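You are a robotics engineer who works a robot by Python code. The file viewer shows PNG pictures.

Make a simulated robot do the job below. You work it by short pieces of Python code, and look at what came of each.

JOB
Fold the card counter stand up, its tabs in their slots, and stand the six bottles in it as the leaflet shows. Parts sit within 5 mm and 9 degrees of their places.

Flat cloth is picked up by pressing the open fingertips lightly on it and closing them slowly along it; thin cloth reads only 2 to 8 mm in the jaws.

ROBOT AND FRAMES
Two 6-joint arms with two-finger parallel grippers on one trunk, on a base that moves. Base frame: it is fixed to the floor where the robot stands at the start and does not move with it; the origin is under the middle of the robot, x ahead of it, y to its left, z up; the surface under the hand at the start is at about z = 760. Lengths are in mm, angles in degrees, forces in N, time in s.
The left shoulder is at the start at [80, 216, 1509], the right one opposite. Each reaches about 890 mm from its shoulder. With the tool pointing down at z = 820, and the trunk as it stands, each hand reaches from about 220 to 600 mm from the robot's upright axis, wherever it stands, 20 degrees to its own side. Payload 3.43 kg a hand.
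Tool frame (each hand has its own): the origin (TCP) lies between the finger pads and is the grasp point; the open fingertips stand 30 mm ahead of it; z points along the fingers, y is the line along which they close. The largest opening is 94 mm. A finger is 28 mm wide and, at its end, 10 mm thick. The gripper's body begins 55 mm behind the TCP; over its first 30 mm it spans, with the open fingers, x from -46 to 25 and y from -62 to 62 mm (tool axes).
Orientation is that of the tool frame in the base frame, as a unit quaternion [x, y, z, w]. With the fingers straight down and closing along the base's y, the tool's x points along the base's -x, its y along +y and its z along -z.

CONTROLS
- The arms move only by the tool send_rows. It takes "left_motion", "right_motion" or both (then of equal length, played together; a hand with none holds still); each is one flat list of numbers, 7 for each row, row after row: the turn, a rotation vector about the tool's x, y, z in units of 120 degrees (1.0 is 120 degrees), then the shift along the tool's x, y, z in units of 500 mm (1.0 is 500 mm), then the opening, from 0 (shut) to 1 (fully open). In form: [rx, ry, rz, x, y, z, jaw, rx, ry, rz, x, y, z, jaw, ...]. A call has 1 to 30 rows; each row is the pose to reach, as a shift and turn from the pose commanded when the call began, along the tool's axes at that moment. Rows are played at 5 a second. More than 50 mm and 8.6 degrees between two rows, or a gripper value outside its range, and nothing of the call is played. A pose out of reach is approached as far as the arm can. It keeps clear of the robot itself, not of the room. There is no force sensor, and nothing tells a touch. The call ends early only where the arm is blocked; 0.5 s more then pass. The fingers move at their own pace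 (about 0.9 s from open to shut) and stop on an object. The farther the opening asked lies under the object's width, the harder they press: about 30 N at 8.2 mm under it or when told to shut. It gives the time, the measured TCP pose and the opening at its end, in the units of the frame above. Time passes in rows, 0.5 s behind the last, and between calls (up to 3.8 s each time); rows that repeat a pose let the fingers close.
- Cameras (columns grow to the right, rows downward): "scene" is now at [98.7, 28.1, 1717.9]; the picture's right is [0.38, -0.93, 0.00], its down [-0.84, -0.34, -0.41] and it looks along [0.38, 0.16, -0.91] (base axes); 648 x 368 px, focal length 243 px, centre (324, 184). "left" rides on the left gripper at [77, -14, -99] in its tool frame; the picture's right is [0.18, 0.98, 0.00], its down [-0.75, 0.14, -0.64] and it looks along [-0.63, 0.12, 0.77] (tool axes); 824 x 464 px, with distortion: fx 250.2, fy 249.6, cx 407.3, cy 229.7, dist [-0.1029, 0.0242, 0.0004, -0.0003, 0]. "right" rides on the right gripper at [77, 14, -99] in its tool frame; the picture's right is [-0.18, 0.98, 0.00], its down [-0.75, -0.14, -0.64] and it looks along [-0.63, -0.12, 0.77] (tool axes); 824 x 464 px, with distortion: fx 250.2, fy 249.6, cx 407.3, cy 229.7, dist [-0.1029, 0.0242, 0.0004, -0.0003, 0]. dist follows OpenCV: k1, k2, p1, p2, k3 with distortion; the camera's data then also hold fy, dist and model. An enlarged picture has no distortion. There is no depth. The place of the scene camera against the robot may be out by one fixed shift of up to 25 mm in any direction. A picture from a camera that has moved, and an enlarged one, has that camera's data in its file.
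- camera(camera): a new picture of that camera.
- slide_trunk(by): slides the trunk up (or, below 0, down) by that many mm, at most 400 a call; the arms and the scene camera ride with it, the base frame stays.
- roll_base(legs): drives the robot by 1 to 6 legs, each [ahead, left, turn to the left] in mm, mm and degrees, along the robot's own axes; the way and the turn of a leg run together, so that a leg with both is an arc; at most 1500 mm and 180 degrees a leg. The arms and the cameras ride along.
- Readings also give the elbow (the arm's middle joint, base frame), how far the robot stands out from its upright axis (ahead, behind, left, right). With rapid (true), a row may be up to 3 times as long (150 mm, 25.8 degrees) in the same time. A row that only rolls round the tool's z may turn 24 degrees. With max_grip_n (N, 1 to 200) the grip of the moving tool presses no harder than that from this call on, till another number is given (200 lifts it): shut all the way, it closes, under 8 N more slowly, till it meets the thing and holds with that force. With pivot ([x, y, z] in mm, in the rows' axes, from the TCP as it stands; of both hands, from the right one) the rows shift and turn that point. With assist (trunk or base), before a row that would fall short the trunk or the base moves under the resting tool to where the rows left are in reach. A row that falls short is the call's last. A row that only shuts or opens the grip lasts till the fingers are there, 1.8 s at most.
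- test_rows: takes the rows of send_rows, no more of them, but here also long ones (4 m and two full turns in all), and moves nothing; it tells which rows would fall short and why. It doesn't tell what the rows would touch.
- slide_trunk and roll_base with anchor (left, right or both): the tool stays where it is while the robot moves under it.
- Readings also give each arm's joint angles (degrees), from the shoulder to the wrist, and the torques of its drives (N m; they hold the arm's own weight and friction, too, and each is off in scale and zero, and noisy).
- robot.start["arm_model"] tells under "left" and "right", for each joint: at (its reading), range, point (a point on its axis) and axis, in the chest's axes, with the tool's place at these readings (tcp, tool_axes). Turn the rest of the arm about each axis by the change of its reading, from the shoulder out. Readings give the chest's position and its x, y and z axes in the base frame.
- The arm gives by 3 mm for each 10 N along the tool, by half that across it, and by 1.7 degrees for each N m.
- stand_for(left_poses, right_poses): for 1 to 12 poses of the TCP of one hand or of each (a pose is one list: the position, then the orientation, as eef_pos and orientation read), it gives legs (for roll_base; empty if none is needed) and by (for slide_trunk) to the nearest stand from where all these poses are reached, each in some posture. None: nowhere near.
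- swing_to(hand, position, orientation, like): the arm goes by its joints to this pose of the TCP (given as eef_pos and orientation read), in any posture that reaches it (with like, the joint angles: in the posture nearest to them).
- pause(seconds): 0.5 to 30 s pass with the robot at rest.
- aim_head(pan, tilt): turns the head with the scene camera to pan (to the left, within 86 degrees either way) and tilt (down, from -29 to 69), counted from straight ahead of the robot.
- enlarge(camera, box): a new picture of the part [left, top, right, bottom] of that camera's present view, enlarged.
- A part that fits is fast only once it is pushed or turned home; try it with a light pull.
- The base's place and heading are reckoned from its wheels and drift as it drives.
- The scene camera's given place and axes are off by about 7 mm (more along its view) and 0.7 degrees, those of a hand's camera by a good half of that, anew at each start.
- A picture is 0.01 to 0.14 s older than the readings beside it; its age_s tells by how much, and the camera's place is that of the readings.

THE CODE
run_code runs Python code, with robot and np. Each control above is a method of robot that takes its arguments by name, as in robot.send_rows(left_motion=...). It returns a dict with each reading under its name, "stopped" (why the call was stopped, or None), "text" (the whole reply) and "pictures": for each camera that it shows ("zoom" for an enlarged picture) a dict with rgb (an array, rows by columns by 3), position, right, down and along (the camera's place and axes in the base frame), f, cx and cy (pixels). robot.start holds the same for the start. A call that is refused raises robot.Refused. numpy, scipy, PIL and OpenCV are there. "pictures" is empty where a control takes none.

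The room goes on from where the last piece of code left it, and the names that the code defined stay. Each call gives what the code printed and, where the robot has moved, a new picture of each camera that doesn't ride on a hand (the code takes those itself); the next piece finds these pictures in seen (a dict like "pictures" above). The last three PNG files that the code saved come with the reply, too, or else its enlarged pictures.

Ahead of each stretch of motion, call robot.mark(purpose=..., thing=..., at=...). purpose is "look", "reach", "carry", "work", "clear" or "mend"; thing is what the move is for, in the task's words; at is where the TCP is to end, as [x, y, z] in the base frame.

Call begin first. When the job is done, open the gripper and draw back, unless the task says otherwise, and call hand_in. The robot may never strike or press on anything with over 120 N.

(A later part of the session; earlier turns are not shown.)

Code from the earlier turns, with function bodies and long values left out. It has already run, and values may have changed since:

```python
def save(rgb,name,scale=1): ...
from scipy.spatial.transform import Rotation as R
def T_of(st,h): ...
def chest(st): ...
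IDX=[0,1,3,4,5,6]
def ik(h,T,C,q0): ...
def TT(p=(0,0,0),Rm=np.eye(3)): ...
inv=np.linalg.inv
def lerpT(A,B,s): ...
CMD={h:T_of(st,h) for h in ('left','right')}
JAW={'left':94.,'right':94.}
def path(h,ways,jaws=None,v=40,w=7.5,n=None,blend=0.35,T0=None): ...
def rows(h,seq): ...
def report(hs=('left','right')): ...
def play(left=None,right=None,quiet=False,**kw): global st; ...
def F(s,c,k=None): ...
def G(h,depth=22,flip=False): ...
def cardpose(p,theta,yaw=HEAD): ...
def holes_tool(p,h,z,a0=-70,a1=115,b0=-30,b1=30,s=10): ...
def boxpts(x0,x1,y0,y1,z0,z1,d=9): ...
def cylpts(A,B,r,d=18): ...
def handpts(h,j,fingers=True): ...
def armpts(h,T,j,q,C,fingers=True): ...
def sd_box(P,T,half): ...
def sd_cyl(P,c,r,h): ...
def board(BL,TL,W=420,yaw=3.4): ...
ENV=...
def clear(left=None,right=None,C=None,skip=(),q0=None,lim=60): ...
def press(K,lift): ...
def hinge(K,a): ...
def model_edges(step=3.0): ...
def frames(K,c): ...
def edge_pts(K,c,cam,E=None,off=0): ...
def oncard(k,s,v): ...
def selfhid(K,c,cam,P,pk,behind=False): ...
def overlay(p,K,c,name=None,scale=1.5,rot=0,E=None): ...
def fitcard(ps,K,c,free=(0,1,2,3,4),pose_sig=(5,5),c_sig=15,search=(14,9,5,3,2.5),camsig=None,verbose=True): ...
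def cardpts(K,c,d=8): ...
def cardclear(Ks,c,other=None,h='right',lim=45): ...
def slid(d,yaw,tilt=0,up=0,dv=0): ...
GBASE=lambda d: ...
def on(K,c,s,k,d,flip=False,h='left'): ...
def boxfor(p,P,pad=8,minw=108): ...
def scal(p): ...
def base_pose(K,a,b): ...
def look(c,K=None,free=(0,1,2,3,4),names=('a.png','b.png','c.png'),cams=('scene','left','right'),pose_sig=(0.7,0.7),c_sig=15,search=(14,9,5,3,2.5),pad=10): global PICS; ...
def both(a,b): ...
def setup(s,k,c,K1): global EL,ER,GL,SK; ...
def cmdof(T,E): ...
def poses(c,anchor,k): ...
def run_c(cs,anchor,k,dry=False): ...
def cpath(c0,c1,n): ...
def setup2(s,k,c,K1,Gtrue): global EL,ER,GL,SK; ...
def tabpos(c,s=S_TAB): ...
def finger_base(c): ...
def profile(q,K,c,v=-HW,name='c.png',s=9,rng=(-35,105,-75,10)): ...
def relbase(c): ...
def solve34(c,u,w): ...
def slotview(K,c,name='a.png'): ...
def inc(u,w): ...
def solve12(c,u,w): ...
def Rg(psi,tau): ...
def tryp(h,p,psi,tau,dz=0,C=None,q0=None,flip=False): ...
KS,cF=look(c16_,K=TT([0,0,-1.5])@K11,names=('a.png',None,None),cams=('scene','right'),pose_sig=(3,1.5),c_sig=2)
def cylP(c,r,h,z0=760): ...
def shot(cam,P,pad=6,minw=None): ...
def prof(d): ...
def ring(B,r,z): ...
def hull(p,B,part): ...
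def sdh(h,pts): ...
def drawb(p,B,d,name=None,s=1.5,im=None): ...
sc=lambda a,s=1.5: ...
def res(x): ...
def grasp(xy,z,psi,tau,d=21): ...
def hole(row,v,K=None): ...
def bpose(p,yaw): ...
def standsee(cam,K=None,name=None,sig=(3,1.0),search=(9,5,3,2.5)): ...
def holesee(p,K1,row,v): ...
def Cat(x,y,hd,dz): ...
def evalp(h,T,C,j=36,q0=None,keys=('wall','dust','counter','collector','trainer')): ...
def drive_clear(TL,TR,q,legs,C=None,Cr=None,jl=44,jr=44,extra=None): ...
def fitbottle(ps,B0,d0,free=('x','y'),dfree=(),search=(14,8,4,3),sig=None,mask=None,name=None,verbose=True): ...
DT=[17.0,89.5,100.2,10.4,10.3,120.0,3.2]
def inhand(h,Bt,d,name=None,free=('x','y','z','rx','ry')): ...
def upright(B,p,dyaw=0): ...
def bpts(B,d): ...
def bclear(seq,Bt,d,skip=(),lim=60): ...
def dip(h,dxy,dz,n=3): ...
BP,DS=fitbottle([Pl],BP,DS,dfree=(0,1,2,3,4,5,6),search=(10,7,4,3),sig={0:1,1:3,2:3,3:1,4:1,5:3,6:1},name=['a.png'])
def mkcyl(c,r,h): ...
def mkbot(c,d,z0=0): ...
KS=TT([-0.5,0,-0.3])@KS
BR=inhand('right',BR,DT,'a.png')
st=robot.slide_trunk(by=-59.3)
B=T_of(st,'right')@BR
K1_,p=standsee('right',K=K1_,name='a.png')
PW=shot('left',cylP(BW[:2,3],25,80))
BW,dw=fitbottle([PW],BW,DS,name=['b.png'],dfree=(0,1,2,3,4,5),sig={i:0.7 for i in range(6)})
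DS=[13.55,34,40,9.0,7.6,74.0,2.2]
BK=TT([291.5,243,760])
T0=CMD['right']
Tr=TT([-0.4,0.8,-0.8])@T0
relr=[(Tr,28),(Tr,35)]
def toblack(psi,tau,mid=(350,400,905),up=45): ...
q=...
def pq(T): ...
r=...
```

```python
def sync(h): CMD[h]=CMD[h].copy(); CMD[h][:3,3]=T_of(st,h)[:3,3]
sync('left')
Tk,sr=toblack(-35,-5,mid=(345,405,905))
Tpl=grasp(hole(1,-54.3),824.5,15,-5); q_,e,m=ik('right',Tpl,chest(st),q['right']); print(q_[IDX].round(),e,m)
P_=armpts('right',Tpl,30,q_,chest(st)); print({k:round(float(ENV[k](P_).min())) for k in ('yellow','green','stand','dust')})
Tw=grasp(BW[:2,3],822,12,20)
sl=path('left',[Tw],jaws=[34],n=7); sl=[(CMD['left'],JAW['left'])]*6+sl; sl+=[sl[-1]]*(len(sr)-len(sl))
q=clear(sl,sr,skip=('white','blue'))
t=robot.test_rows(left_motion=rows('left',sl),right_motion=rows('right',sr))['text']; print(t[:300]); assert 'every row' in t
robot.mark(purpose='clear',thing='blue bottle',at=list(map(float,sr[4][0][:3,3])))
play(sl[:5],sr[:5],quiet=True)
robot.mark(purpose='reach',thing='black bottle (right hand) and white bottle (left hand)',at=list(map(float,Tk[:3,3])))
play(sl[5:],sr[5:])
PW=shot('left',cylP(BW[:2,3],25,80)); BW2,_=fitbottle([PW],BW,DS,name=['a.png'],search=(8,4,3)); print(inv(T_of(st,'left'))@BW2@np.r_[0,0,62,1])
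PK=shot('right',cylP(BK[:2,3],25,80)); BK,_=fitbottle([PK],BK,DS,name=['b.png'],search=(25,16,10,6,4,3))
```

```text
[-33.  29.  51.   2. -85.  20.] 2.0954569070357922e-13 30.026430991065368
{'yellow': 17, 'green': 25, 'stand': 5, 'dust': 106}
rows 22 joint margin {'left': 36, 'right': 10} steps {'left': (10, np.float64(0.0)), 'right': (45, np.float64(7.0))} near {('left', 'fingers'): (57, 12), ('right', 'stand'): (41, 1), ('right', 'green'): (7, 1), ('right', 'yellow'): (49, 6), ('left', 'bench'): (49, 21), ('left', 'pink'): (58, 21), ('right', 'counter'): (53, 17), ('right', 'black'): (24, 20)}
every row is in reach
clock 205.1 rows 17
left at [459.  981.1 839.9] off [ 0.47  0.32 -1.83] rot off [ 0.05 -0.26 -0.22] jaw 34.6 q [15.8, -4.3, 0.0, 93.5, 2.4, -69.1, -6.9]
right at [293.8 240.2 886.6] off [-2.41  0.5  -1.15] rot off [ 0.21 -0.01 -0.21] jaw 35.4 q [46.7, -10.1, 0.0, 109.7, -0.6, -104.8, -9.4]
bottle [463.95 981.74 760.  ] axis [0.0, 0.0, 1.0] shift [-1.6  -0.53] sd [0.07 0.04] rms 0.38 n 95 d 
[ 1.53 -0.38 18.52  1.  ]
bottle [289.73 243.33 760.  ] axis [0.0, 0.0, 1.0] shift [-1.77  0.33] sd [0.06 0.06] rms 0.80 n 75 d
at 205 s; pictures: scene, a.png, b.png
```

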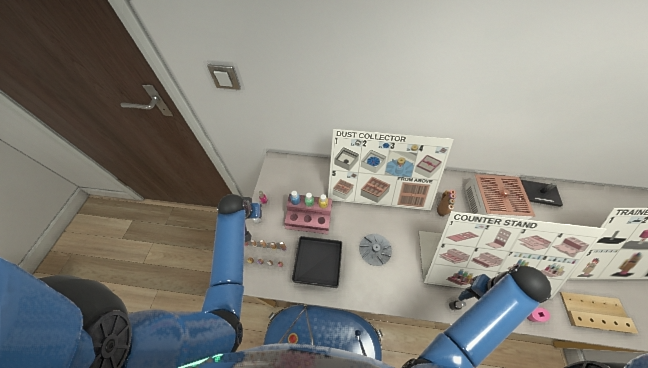

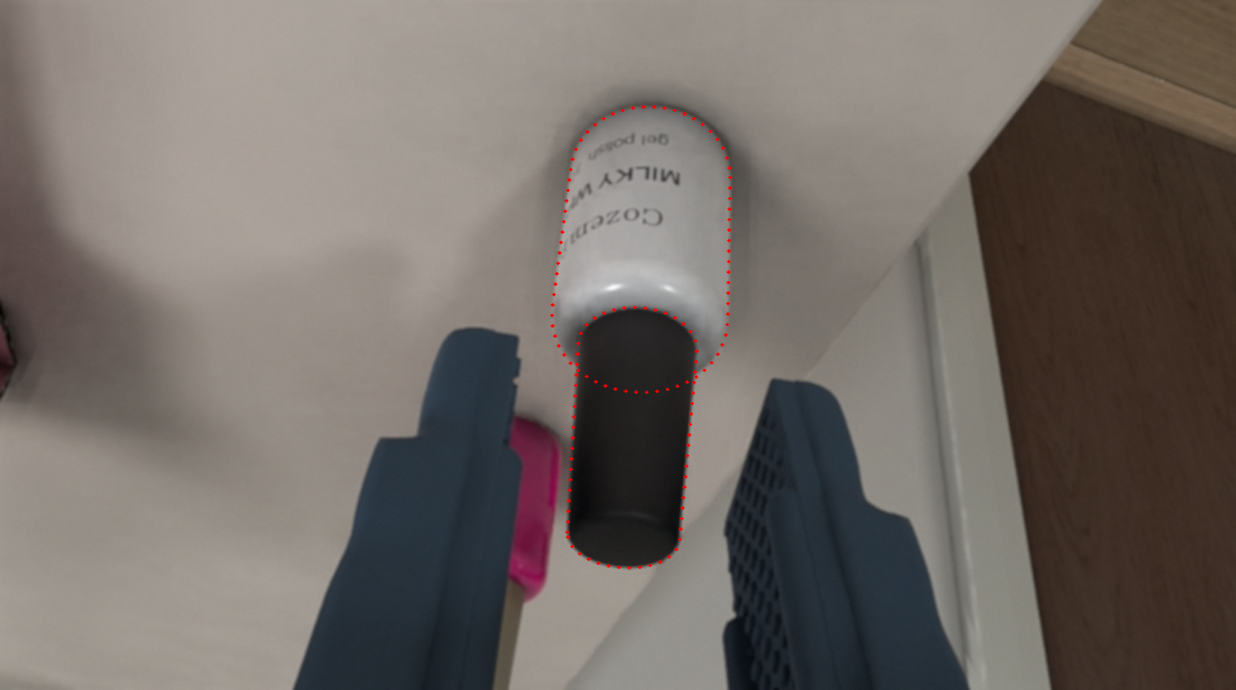

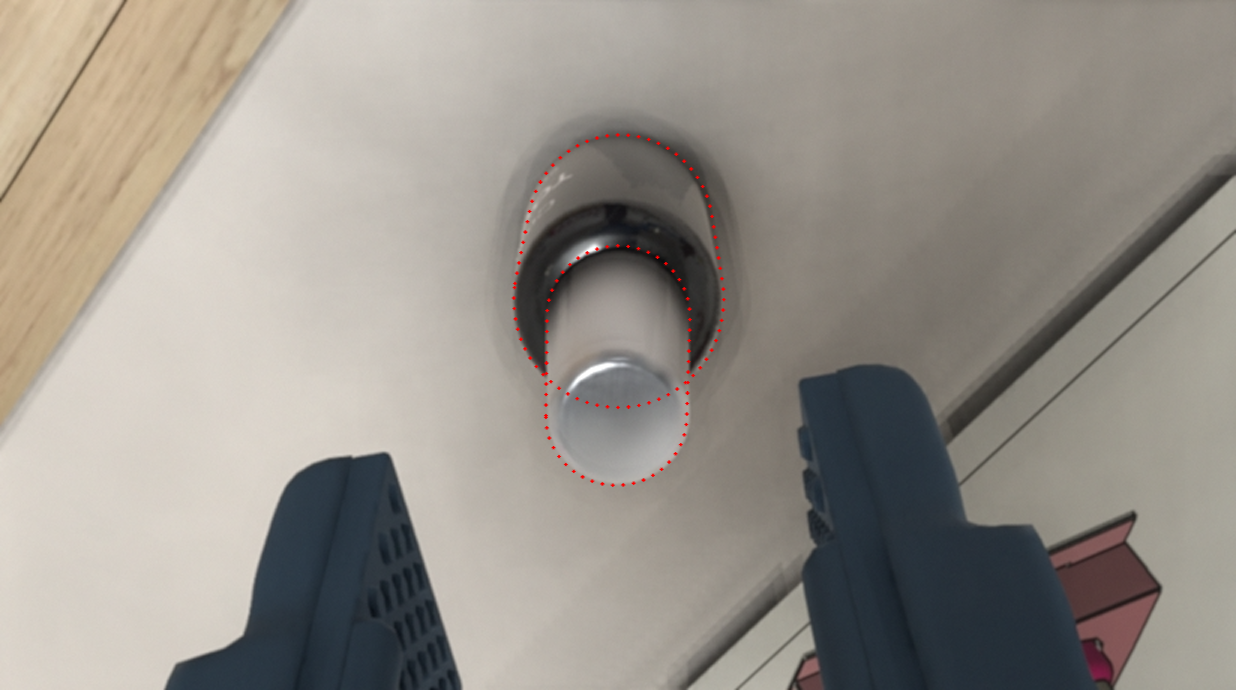

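```python
sync('right')
Tk=grasp(BK[:2,3],823,-35,-5)
sr=path('right',[Tk],jaws=[32],n=5)
t=robot.test_rows(right_motion=rows('right',sr))['text']; print(t[:300]); assert 'every row' in t
play(right=sr)
PK=shot('right',cylP(BK[:2,3],25,80)); BK2,_=fitbottle([PK],BK,DS,name=['b.png'],search=(8,6,4,3)); print(inv(T_of(st,'right'))@BK2@np.r_[0,0,62,1])
```

```text
every row is in reach
clock 206.5 rows 5
right at [292.9 242.9 844.1] off [1.67 0.62 0.18] rot off [ 0.21 -0.01 -0.21] jaw 32.5 q [46.4, -10.4, 0.0, 102.3, -0.5, -97.1, -9.0]
bottle [290.33 243.49 760.  ] axis [0.0, 0.0, 1.0] shift [0.59 0.16] sd [0.06 0.06] rms 0.79 n 85 d 
[ 0.47 -1.07 22.23  1.  ]
at 206 s; pictures: scene, b.png
```

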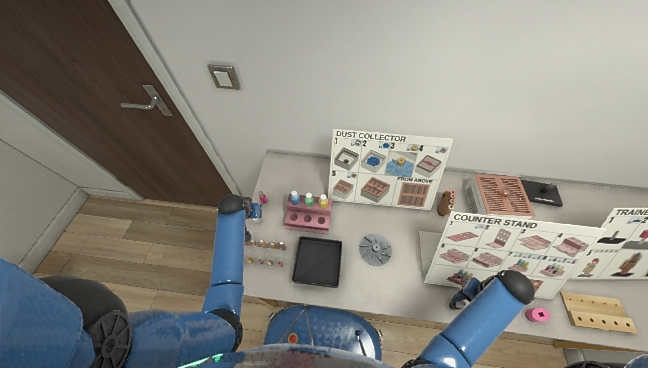

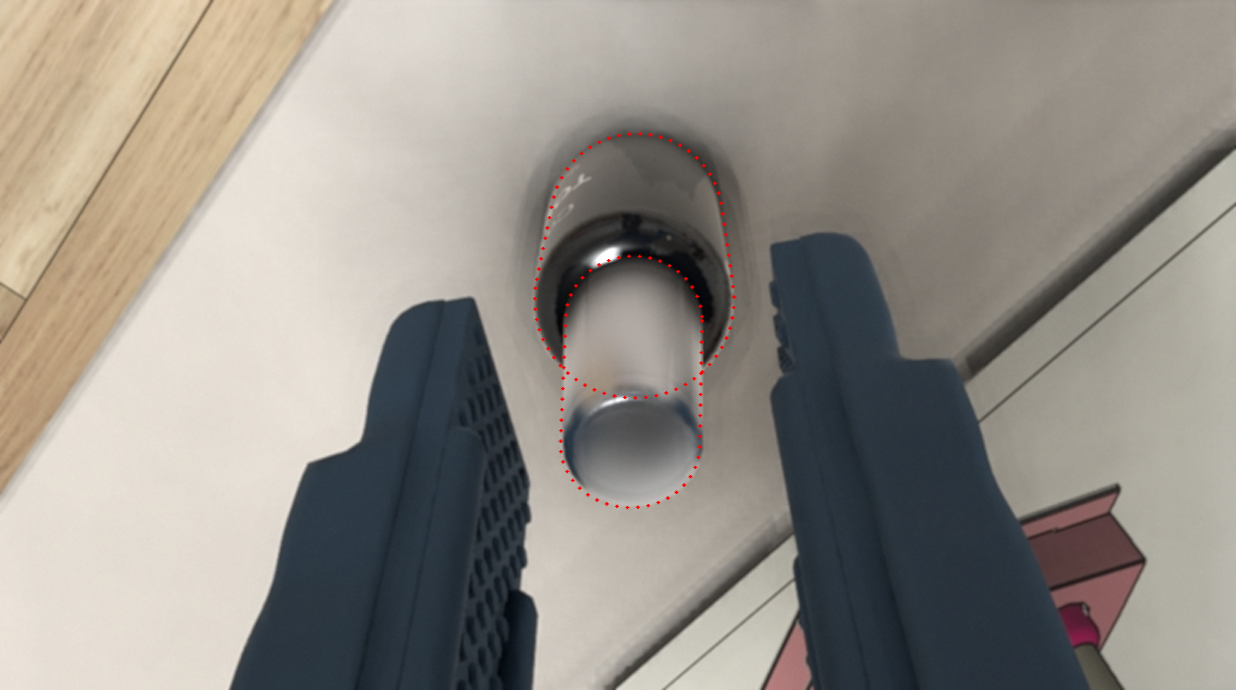

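```python
Tl=TT([0,0,1.2])@CMD['left']@TT([0,-0.3,0]); Tr_=CMD['right']@TT([0,-0.8,0.8])
play([(Tl,26),(Tl,0)],[(Tr_,26),(Tr_,0)],max_grip_n=25)
BL=inv(T_of(st,'left'))@BW2; BR=inv(T_of(st,'right'))@BK2
sync('left'); sync('right')
hk=hole(1,-54.3); hw=hole(1,0); hpk=hole(1,54.3); print(hk,hw,hpk)
del ENV['black'],ENV['white']
Bk=CMD['right']@BR; Bw=CMD['left']@BL
W=[upright(Bk,Bk[:3,3]+[2,6,45])@inv(BR),upright(Bk,[335,420,815],16)@inv(BR),upright(Bk,[400,620,826],32)@inv(BR),upright(Bk,hk+[-14,-16,32],40)@inv(BR),upright(Bk,hk+[0,0,14],40)@inv(BR)]
sr=[(T,0) for T,_ in path('right',W,v=44)]
W=[upright(Bw,Bw[:3,3]+[0,0,45])@inv(BL),upright(Bw,[474,925,822],-6)@inv(BL)]
sl=[(T,0) for T,_ in path('left',W,n=8)]; sl+=[sl[-1]]*(len(sr)-len(sl))
q=clear(sl,sr); print(bclear(sl,BL,DS,skip=('bench',)),bclear(sr,BR,DS,skip=('bench',)))
print(robot.test_rows(left_motion=rows('left',sl),right_motion=rows('right',sr))['text'][:300])
```

```text
clock 208.0 rows 2
left at [460.7 980.  840.7] off [ 2.11 -0.49 -2.23] rot off [ 0.08 -0.13 -0.45] jaw 15.6 q [15.7, -4.3, 0.0, 93.7, 2.5, -69.3, -7.2]
right at [292.4 243.7 843.8] off [1.68 2.03 0.68] rot off [ 0.21 -0.01 -0.21] jaw 15.3 q [46.6, -10.4, 0.0, 102.1, -0.6, -96.9, -9.1]
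[498.69 728.8  788.14] [495.51 783.01 788.33] [492.34 837.21 788.51]
rows 18 joint margin {'left': 35, 'right': 7} steps {'left': (16, np.float64(1.6)), 'right': (41, np.float64(3.7))} near {('left', 'bench'): (52, 0), ('left', 'pink'): (58, 1), ('right', 'bench'): (59, 0), ('right', 'yellow'): (24, 17), ('right', 'stand'): (33, 17), ('right', 'green'): (40, 17)}
{'stand': (55, 17)} {'counter': (42, 4), 'fan': (21, 9), 'tray': (33, 13), 'stand': (10, 17), 'yellow': (24, 17), 'green': (46, 17)}
every row is in reach
at 208 s; pictures: scene
```

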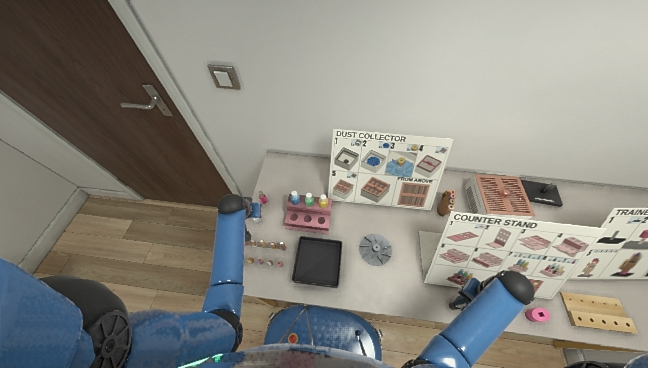

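```python
W=[upright(Bk,Bk[:3,3]+[2,6,45])@inv(BR),upright(Bk,[328,420,815],16)@inv(BR),upright(Bk,[380,620,828],32)@inv(BR),upright(Bk,hk+[-14,-16,34],40)@inv(BR),upright(Bk,hk+[0,0,15],40)@inv(BR)]
sr=[(T,0) for T,_ in path('right',W,v=44)]; sl=sl[:8]+[sl[-1]]*(len(sr)-8)
q=clear(sl,sr); print(bclear(sr,BR,DS,skip=('bench',)))
t=robot.test_rows(left_motion=rows('left',sl),right_motion=rows('right',sr))['text']; print(t[:300]); assert 'every row' in t
robot.mark(purpose='carry',thing='black bottle',at=list(map(float,sr[-1][0][:3,3])))
play(sl,sr)
BR=inhand('right',BR,DS,'a.png'); B=T_of(st,'right')@BR
K1_,p=standsee('right',name='b.png',search=(14,9,5,3,2.5),sig=(4,1)); hs=holesee(p,K1_,1,-54.3); print(hs,hole(1,-54.3,K1_),B[:3,3]-hs,B[:3,3]-hole(1,-54.3,K1_),B[:3,2])
BL=inhand('left',BL,DS,'c.png')
```

```text
rows 18 joint margin {'left': 35, 'right': 7} steps {'left': (16, np.float64(1.6)), 'right': (42, np.float64(3.8))} near {('left', 'bench'): (52, 0), ('left', 'pink'): (58, 1), ('right', 'bench'): (59, 0), ('right', 'yellow'): (24, 17), ('right', 'stand'): (34, 17), ('right', 'green'): (40, 17)}
{'counter': (45, 4), 'fan': (23, 9), 'tray': (35, 13), 'stand': (10, 17), 'yellow': (24, 17), 'green': (46, 17)}
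every row is in reach
clock 212.0 rows 18
left at [468.  923.6 902.4] off [-2.59  0.02 -0.3 ] rot off [ 0.03 -0.05 -0.51] jaw 15.6 q [6.8, -5.5, 0.0, 105.9, 1.3, -80.2, -3.8]
right at [500.4 729.2 889.6] off [ 0.26 -1.1   2.66] rot off [0.04 0.05 0.04] jaw 15.3 q [-32.8, 26.6, 0.0, 63.4, 2.8, -94.1, 30.2]
bottle [498.45 728.18 805.7 ] axis [0.0095, 0.0183, 0.9998] shift [ 0.14  1.68 -0.11 -1.09  0.5 ] sd [0.37 0.17 0.56 0.18 0.23] rms 0.42 n 44 d 
fit: pose shift [-0.45 -1.22 -0.3   0.67  0.01  0.34] sd [0.21 0.31 0.2  0.32 0.24 0.07]
  creases [ 89.75  89.69  90.43 -89.19  90.58] sd [] rms 0.30 pts/panel [[80, 0, 16, 11, 30, 14]]
[499.21 727.47 788.14] [498.9  727.51 789.08] [-0.76  0.71 17.56] [-0.45  0.67 16.62] [0.01 0.02 1.  ]
bottle [472.38 924.54 821.68] axis [0.0005, -0.0056, 1.0] shift [ 0.97 -0.82 -0.02  0.29  0.08] sd [0.47 0.2  0.32 0.23 0.36] rms 0.44 n 57 d
at 212 s; pictures: scene, a.png, b.png, c.png
```

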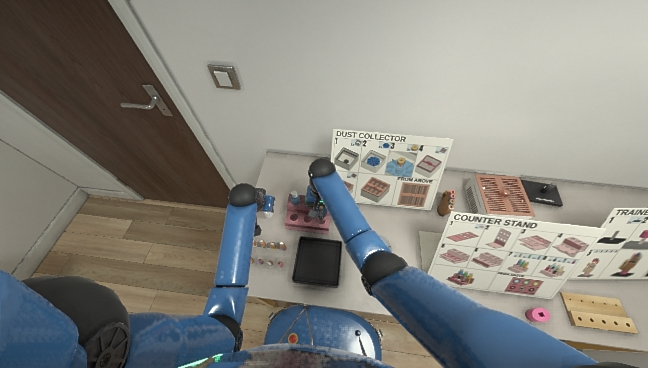

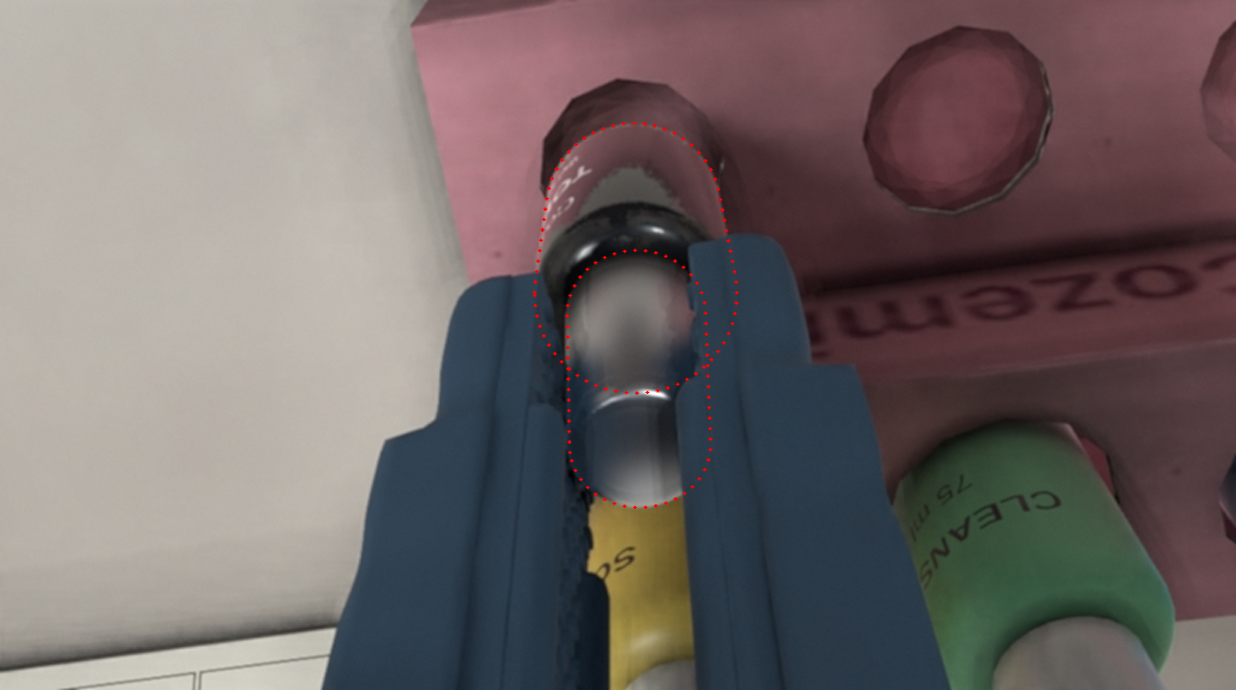

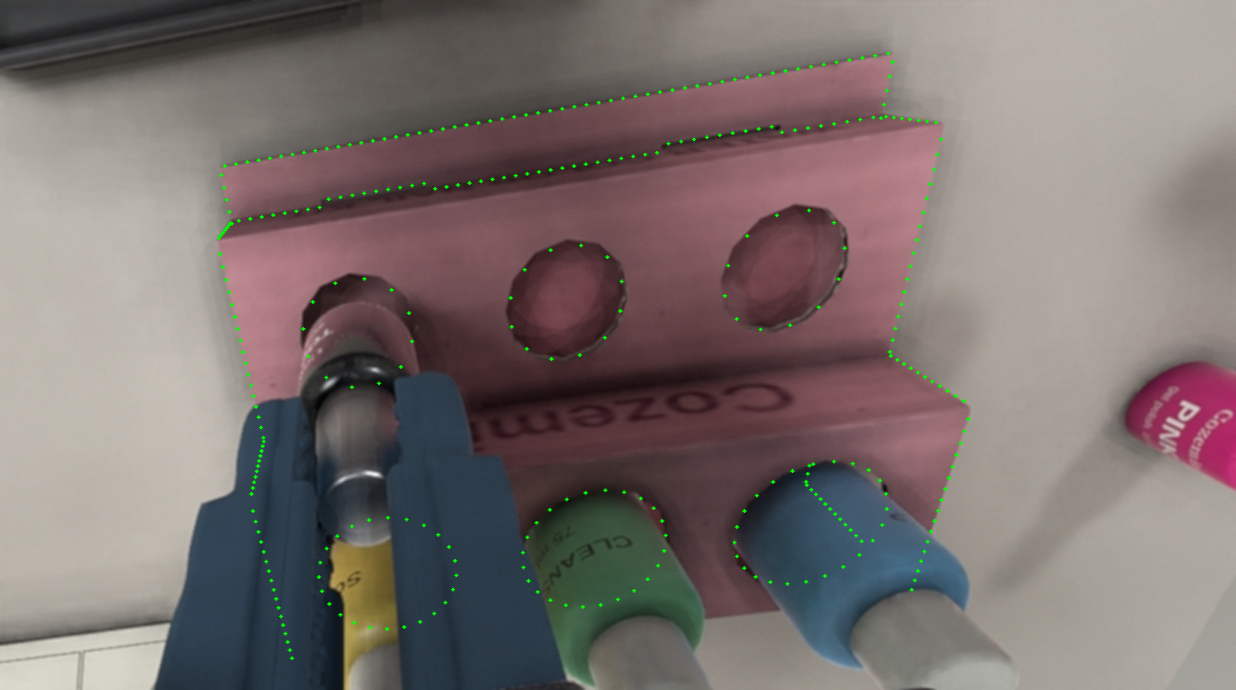

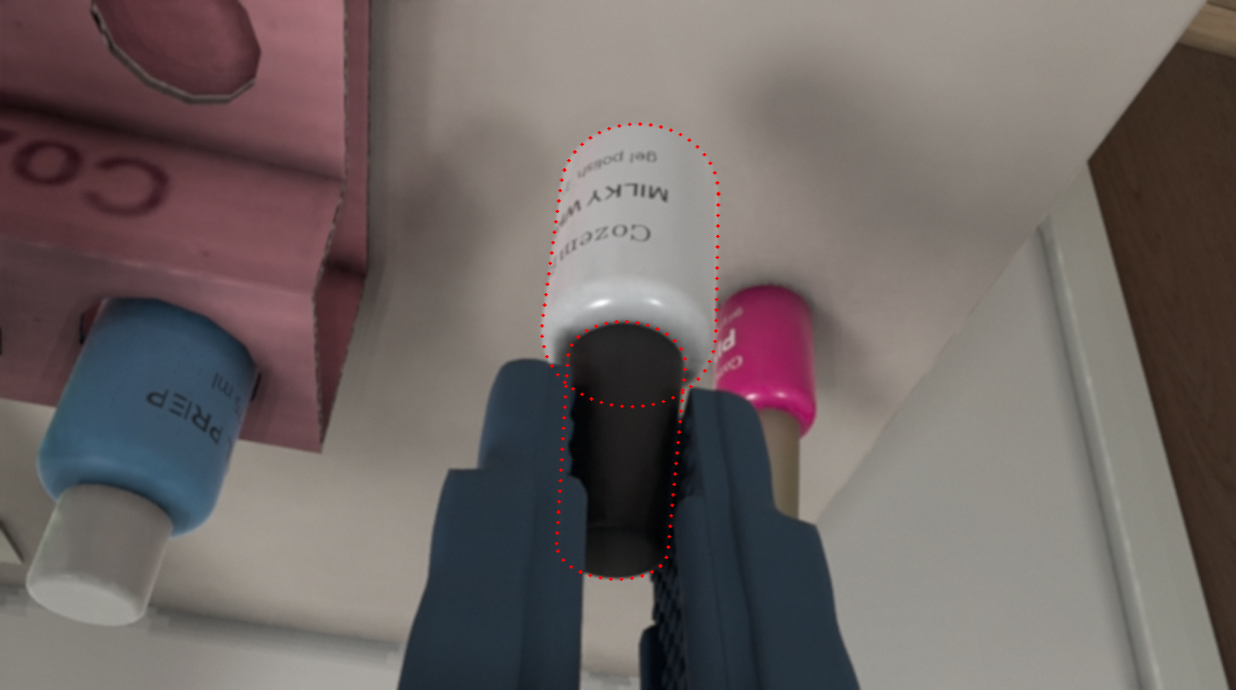

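```python
dip('right',(0.5,-0.6),-16.0)
B=T_of(st,'right')@BR
K1_,p=standsee('right',K=K1_); h1=hole(1,-54.3,K1_); print(B[:3,3]-h1,B[:3,2])
P3=shot('right',cylP(hs,20,25,780)); im=drawb(P3,B,DS,'a.png')
P4=shot('left',cylP(hs,25,50,780)); save(P4['rgb'],'b.png',1.5)
```

```text
clock 212.8 rows 3
right at [500.1 728.3 872.4] off [-0.54 -1.4   1.46] rot off [0.04 0.05 0.04] jaw 15.3 q [-32.6, 27.0, 0.0, 59.6, 2.8, -90.8, 29.9]
fit: pose shift [ 0.75  1.04 -0.06  0.14  0.06 -0.  ] sd [0.17 0.27 0.19 0.26 0.19 0.06]
  creases [ 89.75  89.69  90.43 -89.19  90.58] sd [] rms 0.30 pts/panel [[81, 0, 17, 11, 29, 14]]
[ 0.08 -1.14 -0.83] [0.01 0.02 1.  ]
at 213 s; pictures: scene, a.png, b.png
```

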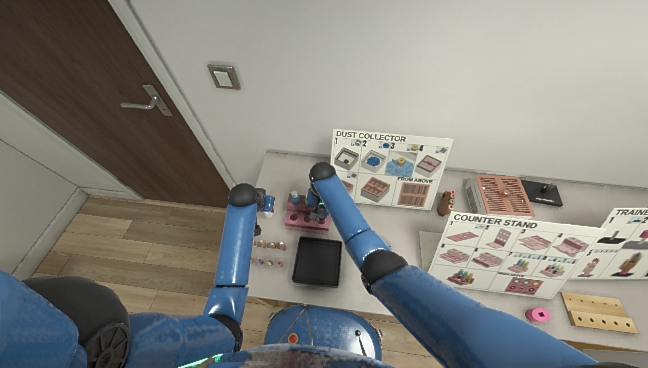

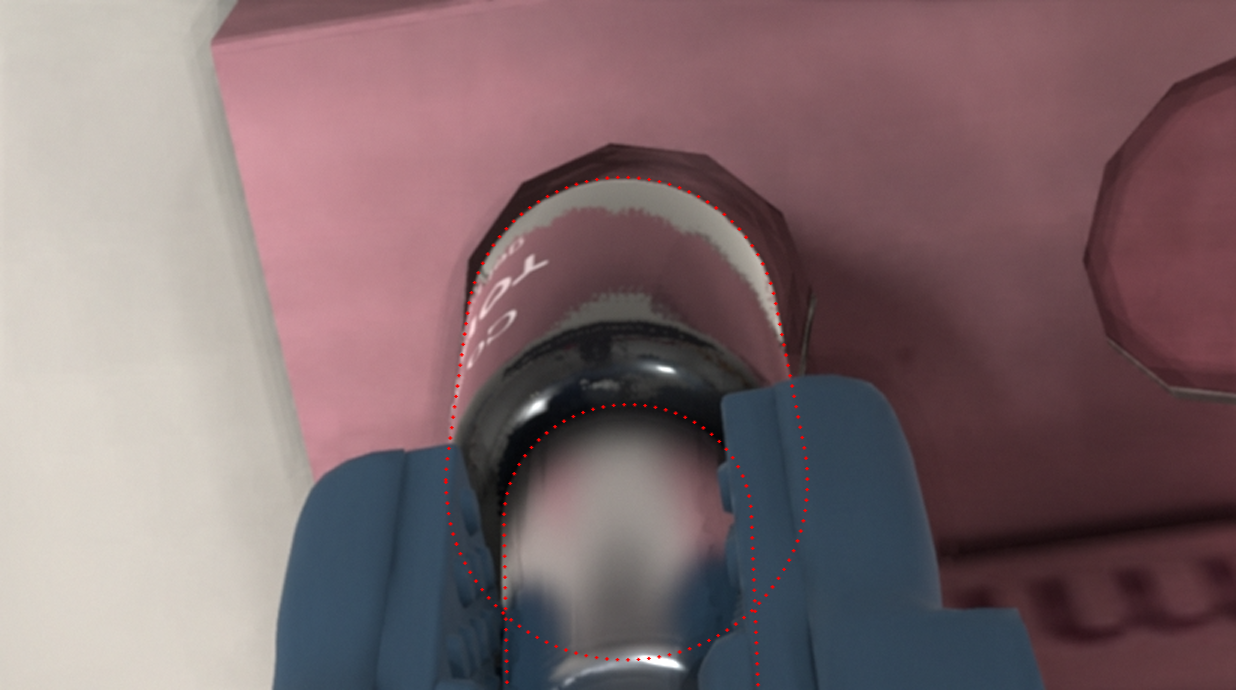

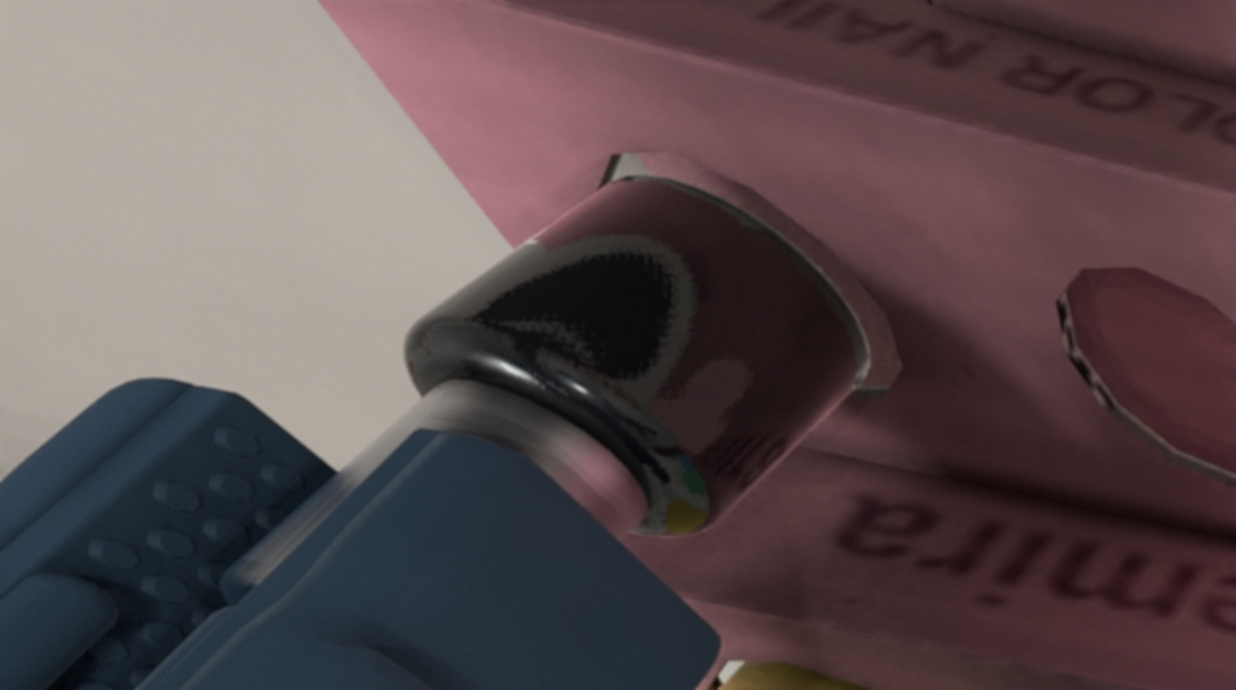

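```python
def depth(K): return (hole(1,0,K)-(K@F(-168,cF,0)@np.r_[0,0,1.2,1])[:3])[2]
print(depth(KS))
T0=CMD['right']; dz=-(depth(KS)-0.83)
sr=[(TT([-0.1,min(1,s*12)*0.9,dz*s])@T0,0) for s in (0.04,0.2,0.5,0.8,0.95,1.0)]
robot.mark(purpose='carry',thing='black bottle',at=list(map(float,sr[-1][0][:3,3])))
play(right=sr)
B=T_of(st,'right')@BR
K1_,p=standsee('right',K=K1_,name='a.png'); h1=hole(1,-54.3,K1_); print(B[:3,3],B[:3,3]-h1)
P4=shot('left',cylP(hs,35,70,765)); save(P4['rgb'],'b.png',1.5)
```

```text
26.100409160034246
clock 214.3 rows 6
right at [499.6 728.5 847. ] off [-0.94 -2.1   1.33] rot off [ 0.04 -0.07  0.04] jaw 15.3 q [-32.9, 28.4, 0.0, 52.6, 2.8, -85.2, 29.9]
fit: pose shift [-0.13 -1.51 -0.06  0.22 -0.01  0.06] sd [0.15 0.27 0.18 0.26 0.17 0.07]
  creases [ 89.75  89.69  90.43 -89.19  90.58] sd [] rms 0.31 pts/panel [[80, 0, 17, 11, 32, 14]]
[497.82 727.49 763.1 ] [ -0.41   0.63 -26.52]
at 214 s; pictures: scene, a.png, b.png
```

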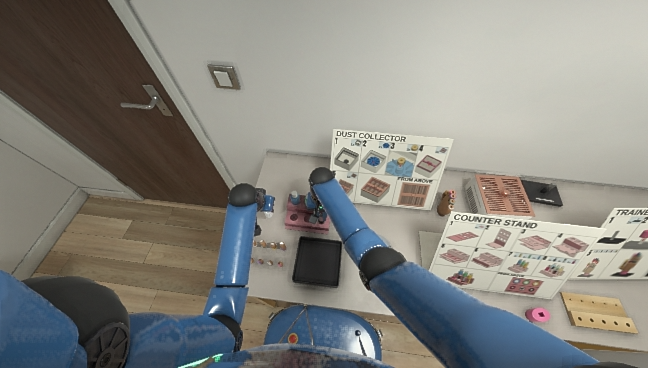

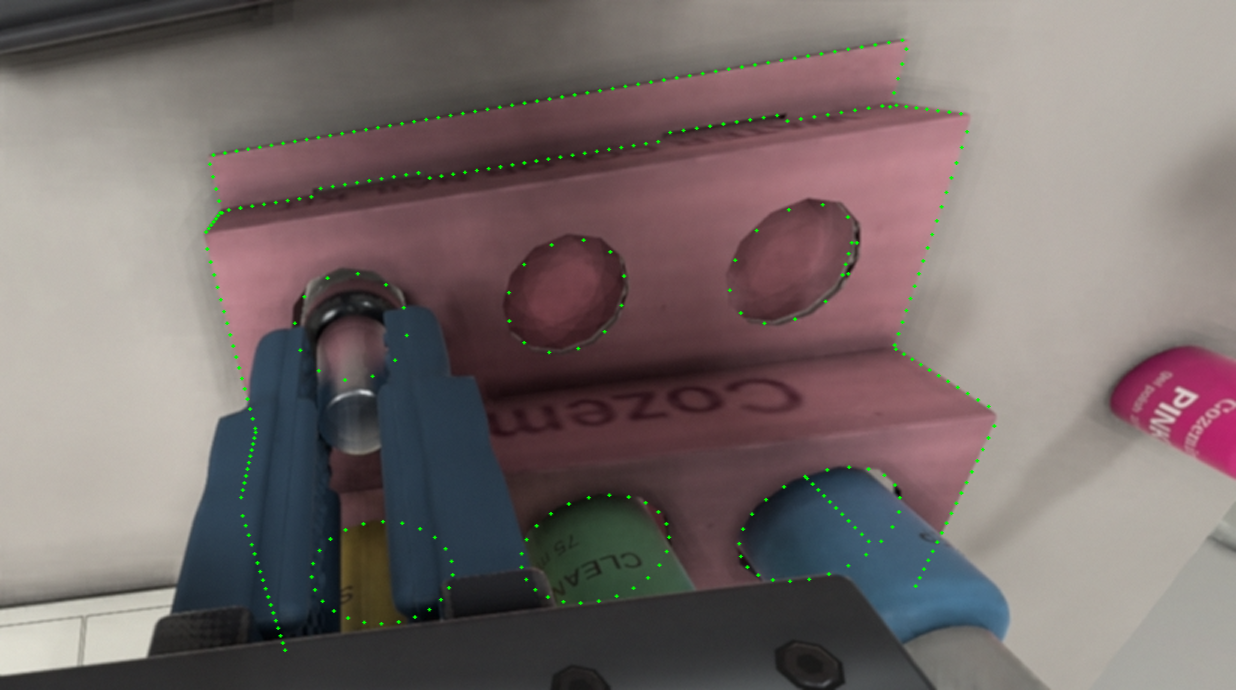

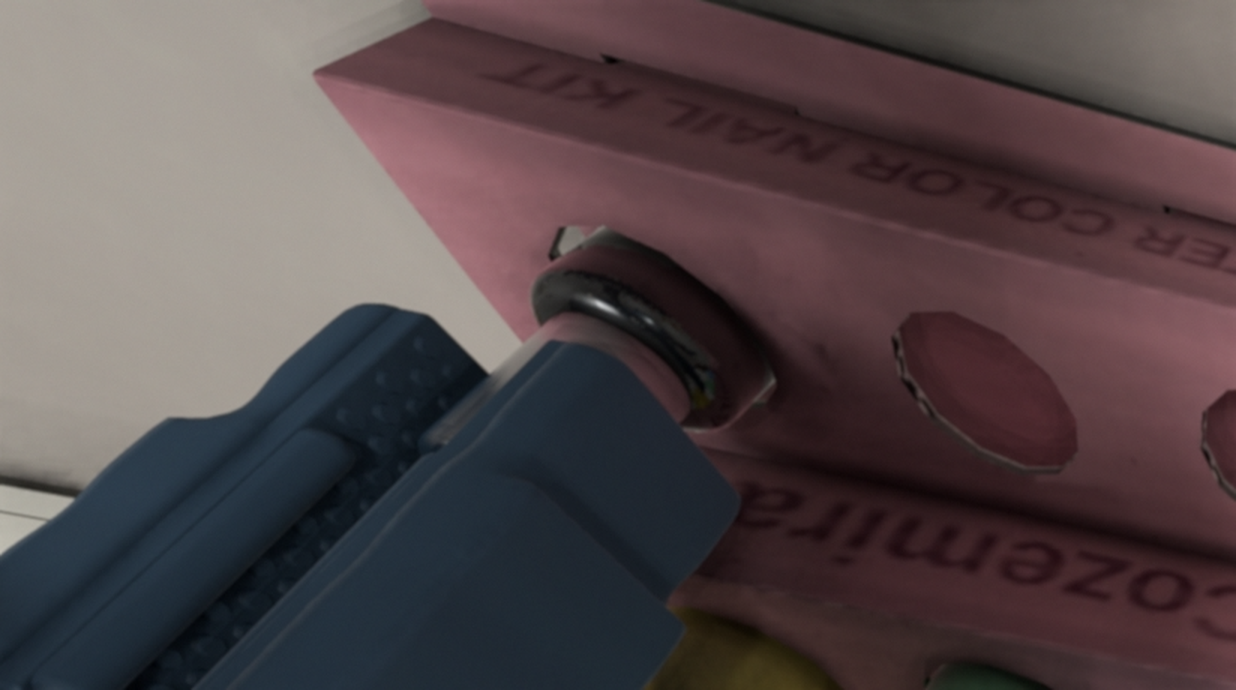

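```python
ENV['black']=mkbot(hk,DS,2.9)
T0=CMD['right']; Ta=TT([-4,0,45])@T0; Trest=TT([420,575,925],Rg(35,20))
sr=[(T0,24),(T0,30)]+[(T,30 if i<3 else 36) for i,(T,_) in enumerate(path('right',[Ta,Trest],v=36))]
sync('left'); Bw=CMD['left']@BL
W=[upright(Bw,hw+[-4,25,36],-5)@inv(BL),upright(Bw,hw+[0,0,15],-6)@inv(BL)]
sl=[(CMD['left'],0)]*6+[(T,0) for T,_ in path('left',W,n=8)]; sr+=[sr[-1]]*(len(sl)-len(sr))
q=clear(sl,sr); print(bclear(sl,BL,DS,skip=('bench',)))
t=robot.test_rows(left_motion=rows('left',sl),right_motion=rows('right',sr))['text']; print(t[:300]); assert 'every row' in t
robot.mark(purpose='clear',thing='black bottle',at=list(map(float,Trest[:3,3])))
play(sl[:5],sr[:5],quiet=True)
robot.mark(purpose='carry',thing='white bottle',at=list(map(float,sl[-1][0][:3,3])))
play(sl[5:],sr[5:])
BL=inhand('left',BL,DS,'a.png'); B=T_of(st,'left')@BL
K1_,p=standsee('left',name='b.png',search=(14,9,5,3,2.5),sig=(4,1)); hs=holesee(p,K1_,1,0); print(hs,hole(1,0,K1_),B[:3,3]-hs,B[:3,3]-hole(1,0,K1_),B[:3,2])
```

```text
rows 14 joint margin {'left': 34, 'right': 19} steps {'left': (24, np.float64(1.0)), 'right': (31, np.float64(6.7))} near {('right', 'bench'): (54, 0), ('right', 'tray'): (59, 1), ('right', 'yellow'): (17, 1), ('right', 'stand'): (9, 0), ('right', 'green'): (21, 0), ('right', 'blue'): (51, 0), ('right', 'black'): (1, 0), ('left', 'blue'): (29, 10), ('left', 'stand'): (37, 13), ('left', 'green'): (18, 13), ('left', 'yellow'): (39, 13), ('left', 'black'): (38, 13)}
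{'stand': (10, 13), 'blue': (29, 10), 'green': (25, 13), 'black': (28, 13), 'tray': (57, 13), 'yellow': (46, 13)}
every row is in reach
clock 218.8 rows 9
left at [489.6 783.9 884.2] off [-1.47  0.96  0.15] rot off [ 0.2   0.04 -0.36] jaw 15.6 q [-15.9, -1.3, 0.0, 98.2, -4.5, -77.1, 13.3]
right at [419.  576.9 929.5] off [-1.   1.9  4.5] rot off [-0.16  0.25  0.33] jaw 36.2 q [-18.8, -11.2, 0.0, 115.9, 4.8, -85.6, -13.6]
bottle [493.48 784.15 803.83] axis [0.0076, -0.0041, 1.0] shift [-0.05 -0.11  0.35  0.04  0.4 ] sd [0.44 0.16 0.3  0.18 0.3 ] rms 0.30 n 71 d 
fit: pose shift [ 0.71  0.85 -0.37  0.26  0.24  0.36] sd [0.1  0.16 0.13 0.18 0.15 0.1 ]
  creases [ 89.75  89.69  90.43 -89.19  90.58] sd [] rms 0.27 pts/panel [[68, 0, 35, 22, 34, 14]]
[495.06 784.05 788.33] [494.61 783.99 788.93] [-1.58  0.1  15.5 ] [-1.13  0.16 14.9 ] [ 0.01 -0.    1.  ]
at 219 s; pictures: scene, a.png, b.png
```

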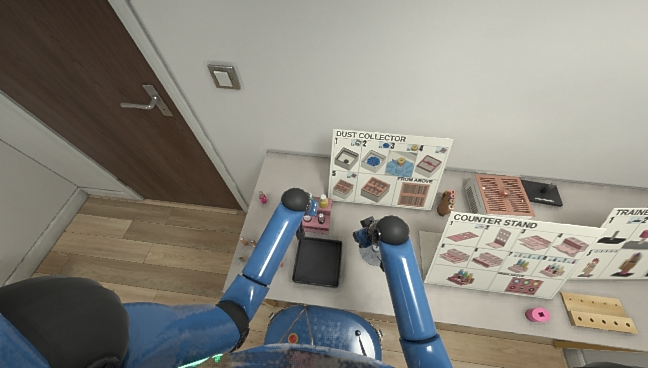

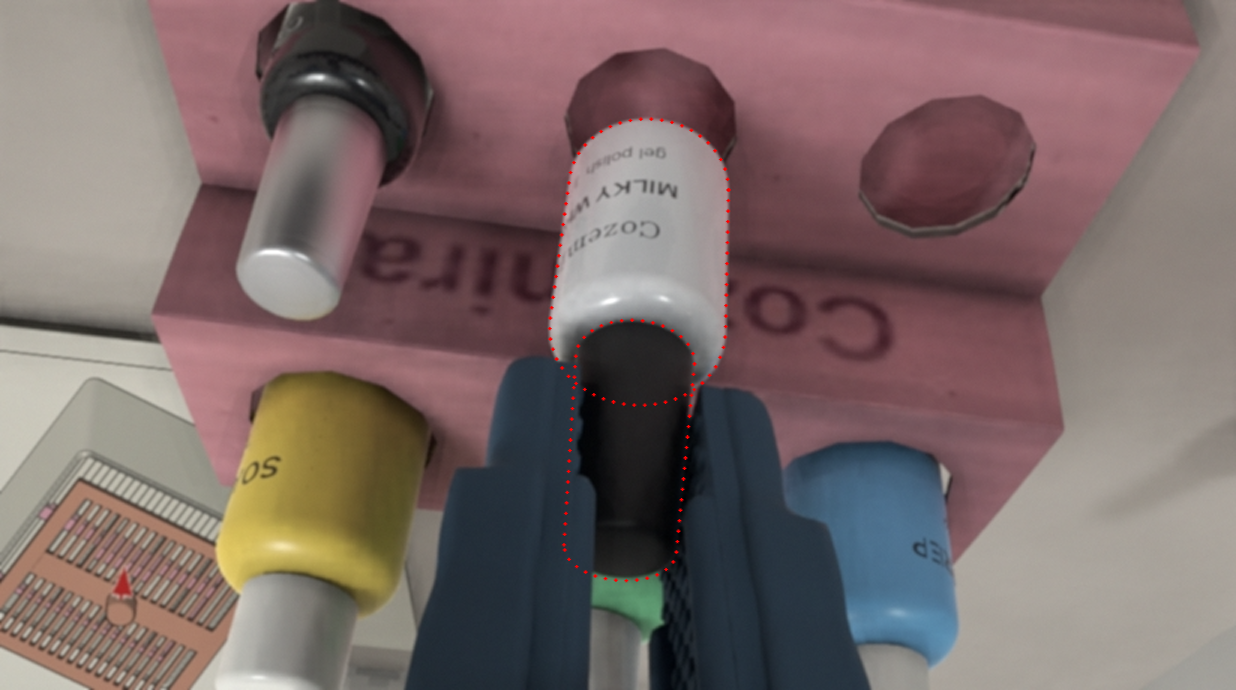

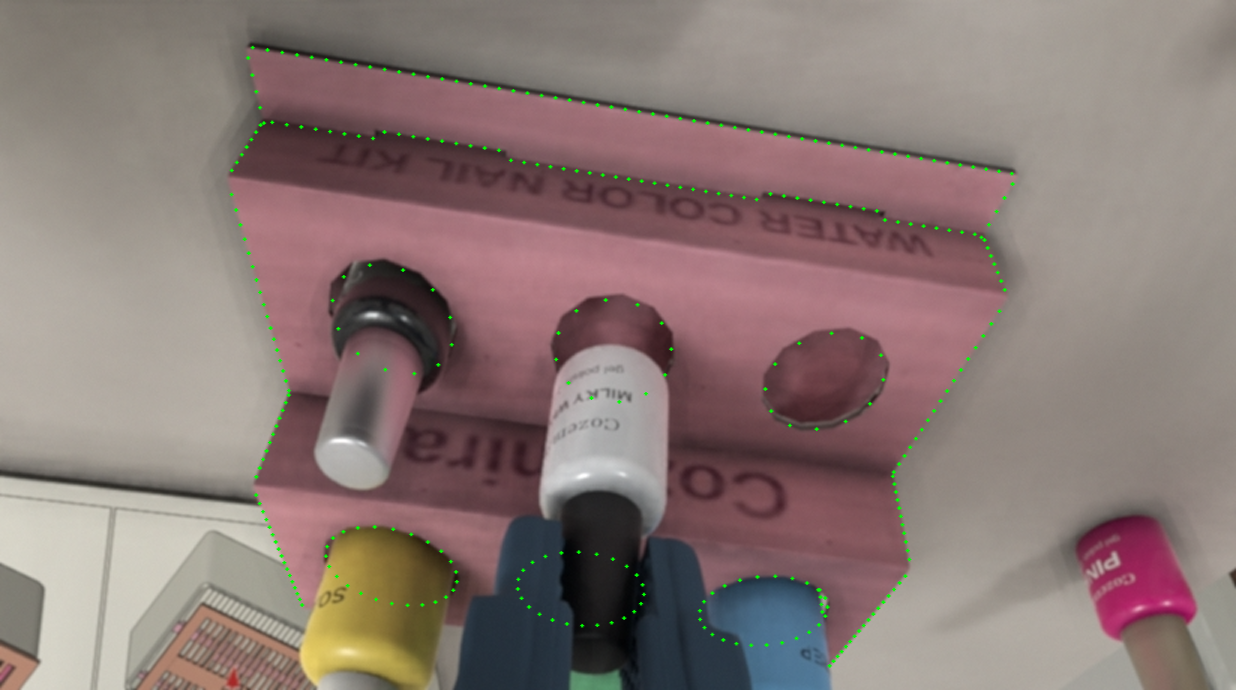

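```python
clear([(TT([0.7,0,-41])@CMD['left'],30)],None)
dip('left',(0.7,-0.15),-15.3)
B=T_of(st,'left')@BL
K1_,p=standsee('left',K=K1_); h1=hole(1,0,K1_); print(B[:3,3]-h1,B[:3,2])
P3=shot('left',cylP(hs,20,25,780)); im=drawb(P3,B,DS,'a.png')
P4=shot('right',cylP(hs,25,50,780)); save(P4['rgb'],'b.png',1.5)
```

```text
rows 1 joint margin {'left': 45, 'right': 30} steps {'left': (41, np.float64(0.0)), 'right': (0, np.float64(0.0))} near {('left', 'bench'): (50, 0), ('left', 'yellow'): (29, 0), ('left', 'stand'): (2, 0), ('left', 'green'): (20, 0), ('left', 'blue'): (28, 0), ('left', 'black'): (13, 0)}
clock 219.8 rows 3
left at [490.8 782.3 868.1] off [-0.97 -0.49 -0.65] rot off [ 0.2   0.04 -0.36] jaw 15.6 q [-15.9, -1.1, 0.0, 95.1, -4.6, -74.3, 13.6]
fit: pose shift [-0.18 -0.67  0.32  0.03  0.01 -0.01] sd [0.09 0.15 0.12 0.16 0.13 0.09]
  creases [ 89.75  89.69  90.43 -89.19  90.58] sd [] rms 0.24 pts/panel [[65, 0, 35, 22, 34, 14]]
[-0.14 -0.76 -0.88] [ 0.01 -0.    1.  ]
at 220 s; pictures: scene, a.png, b.png
```

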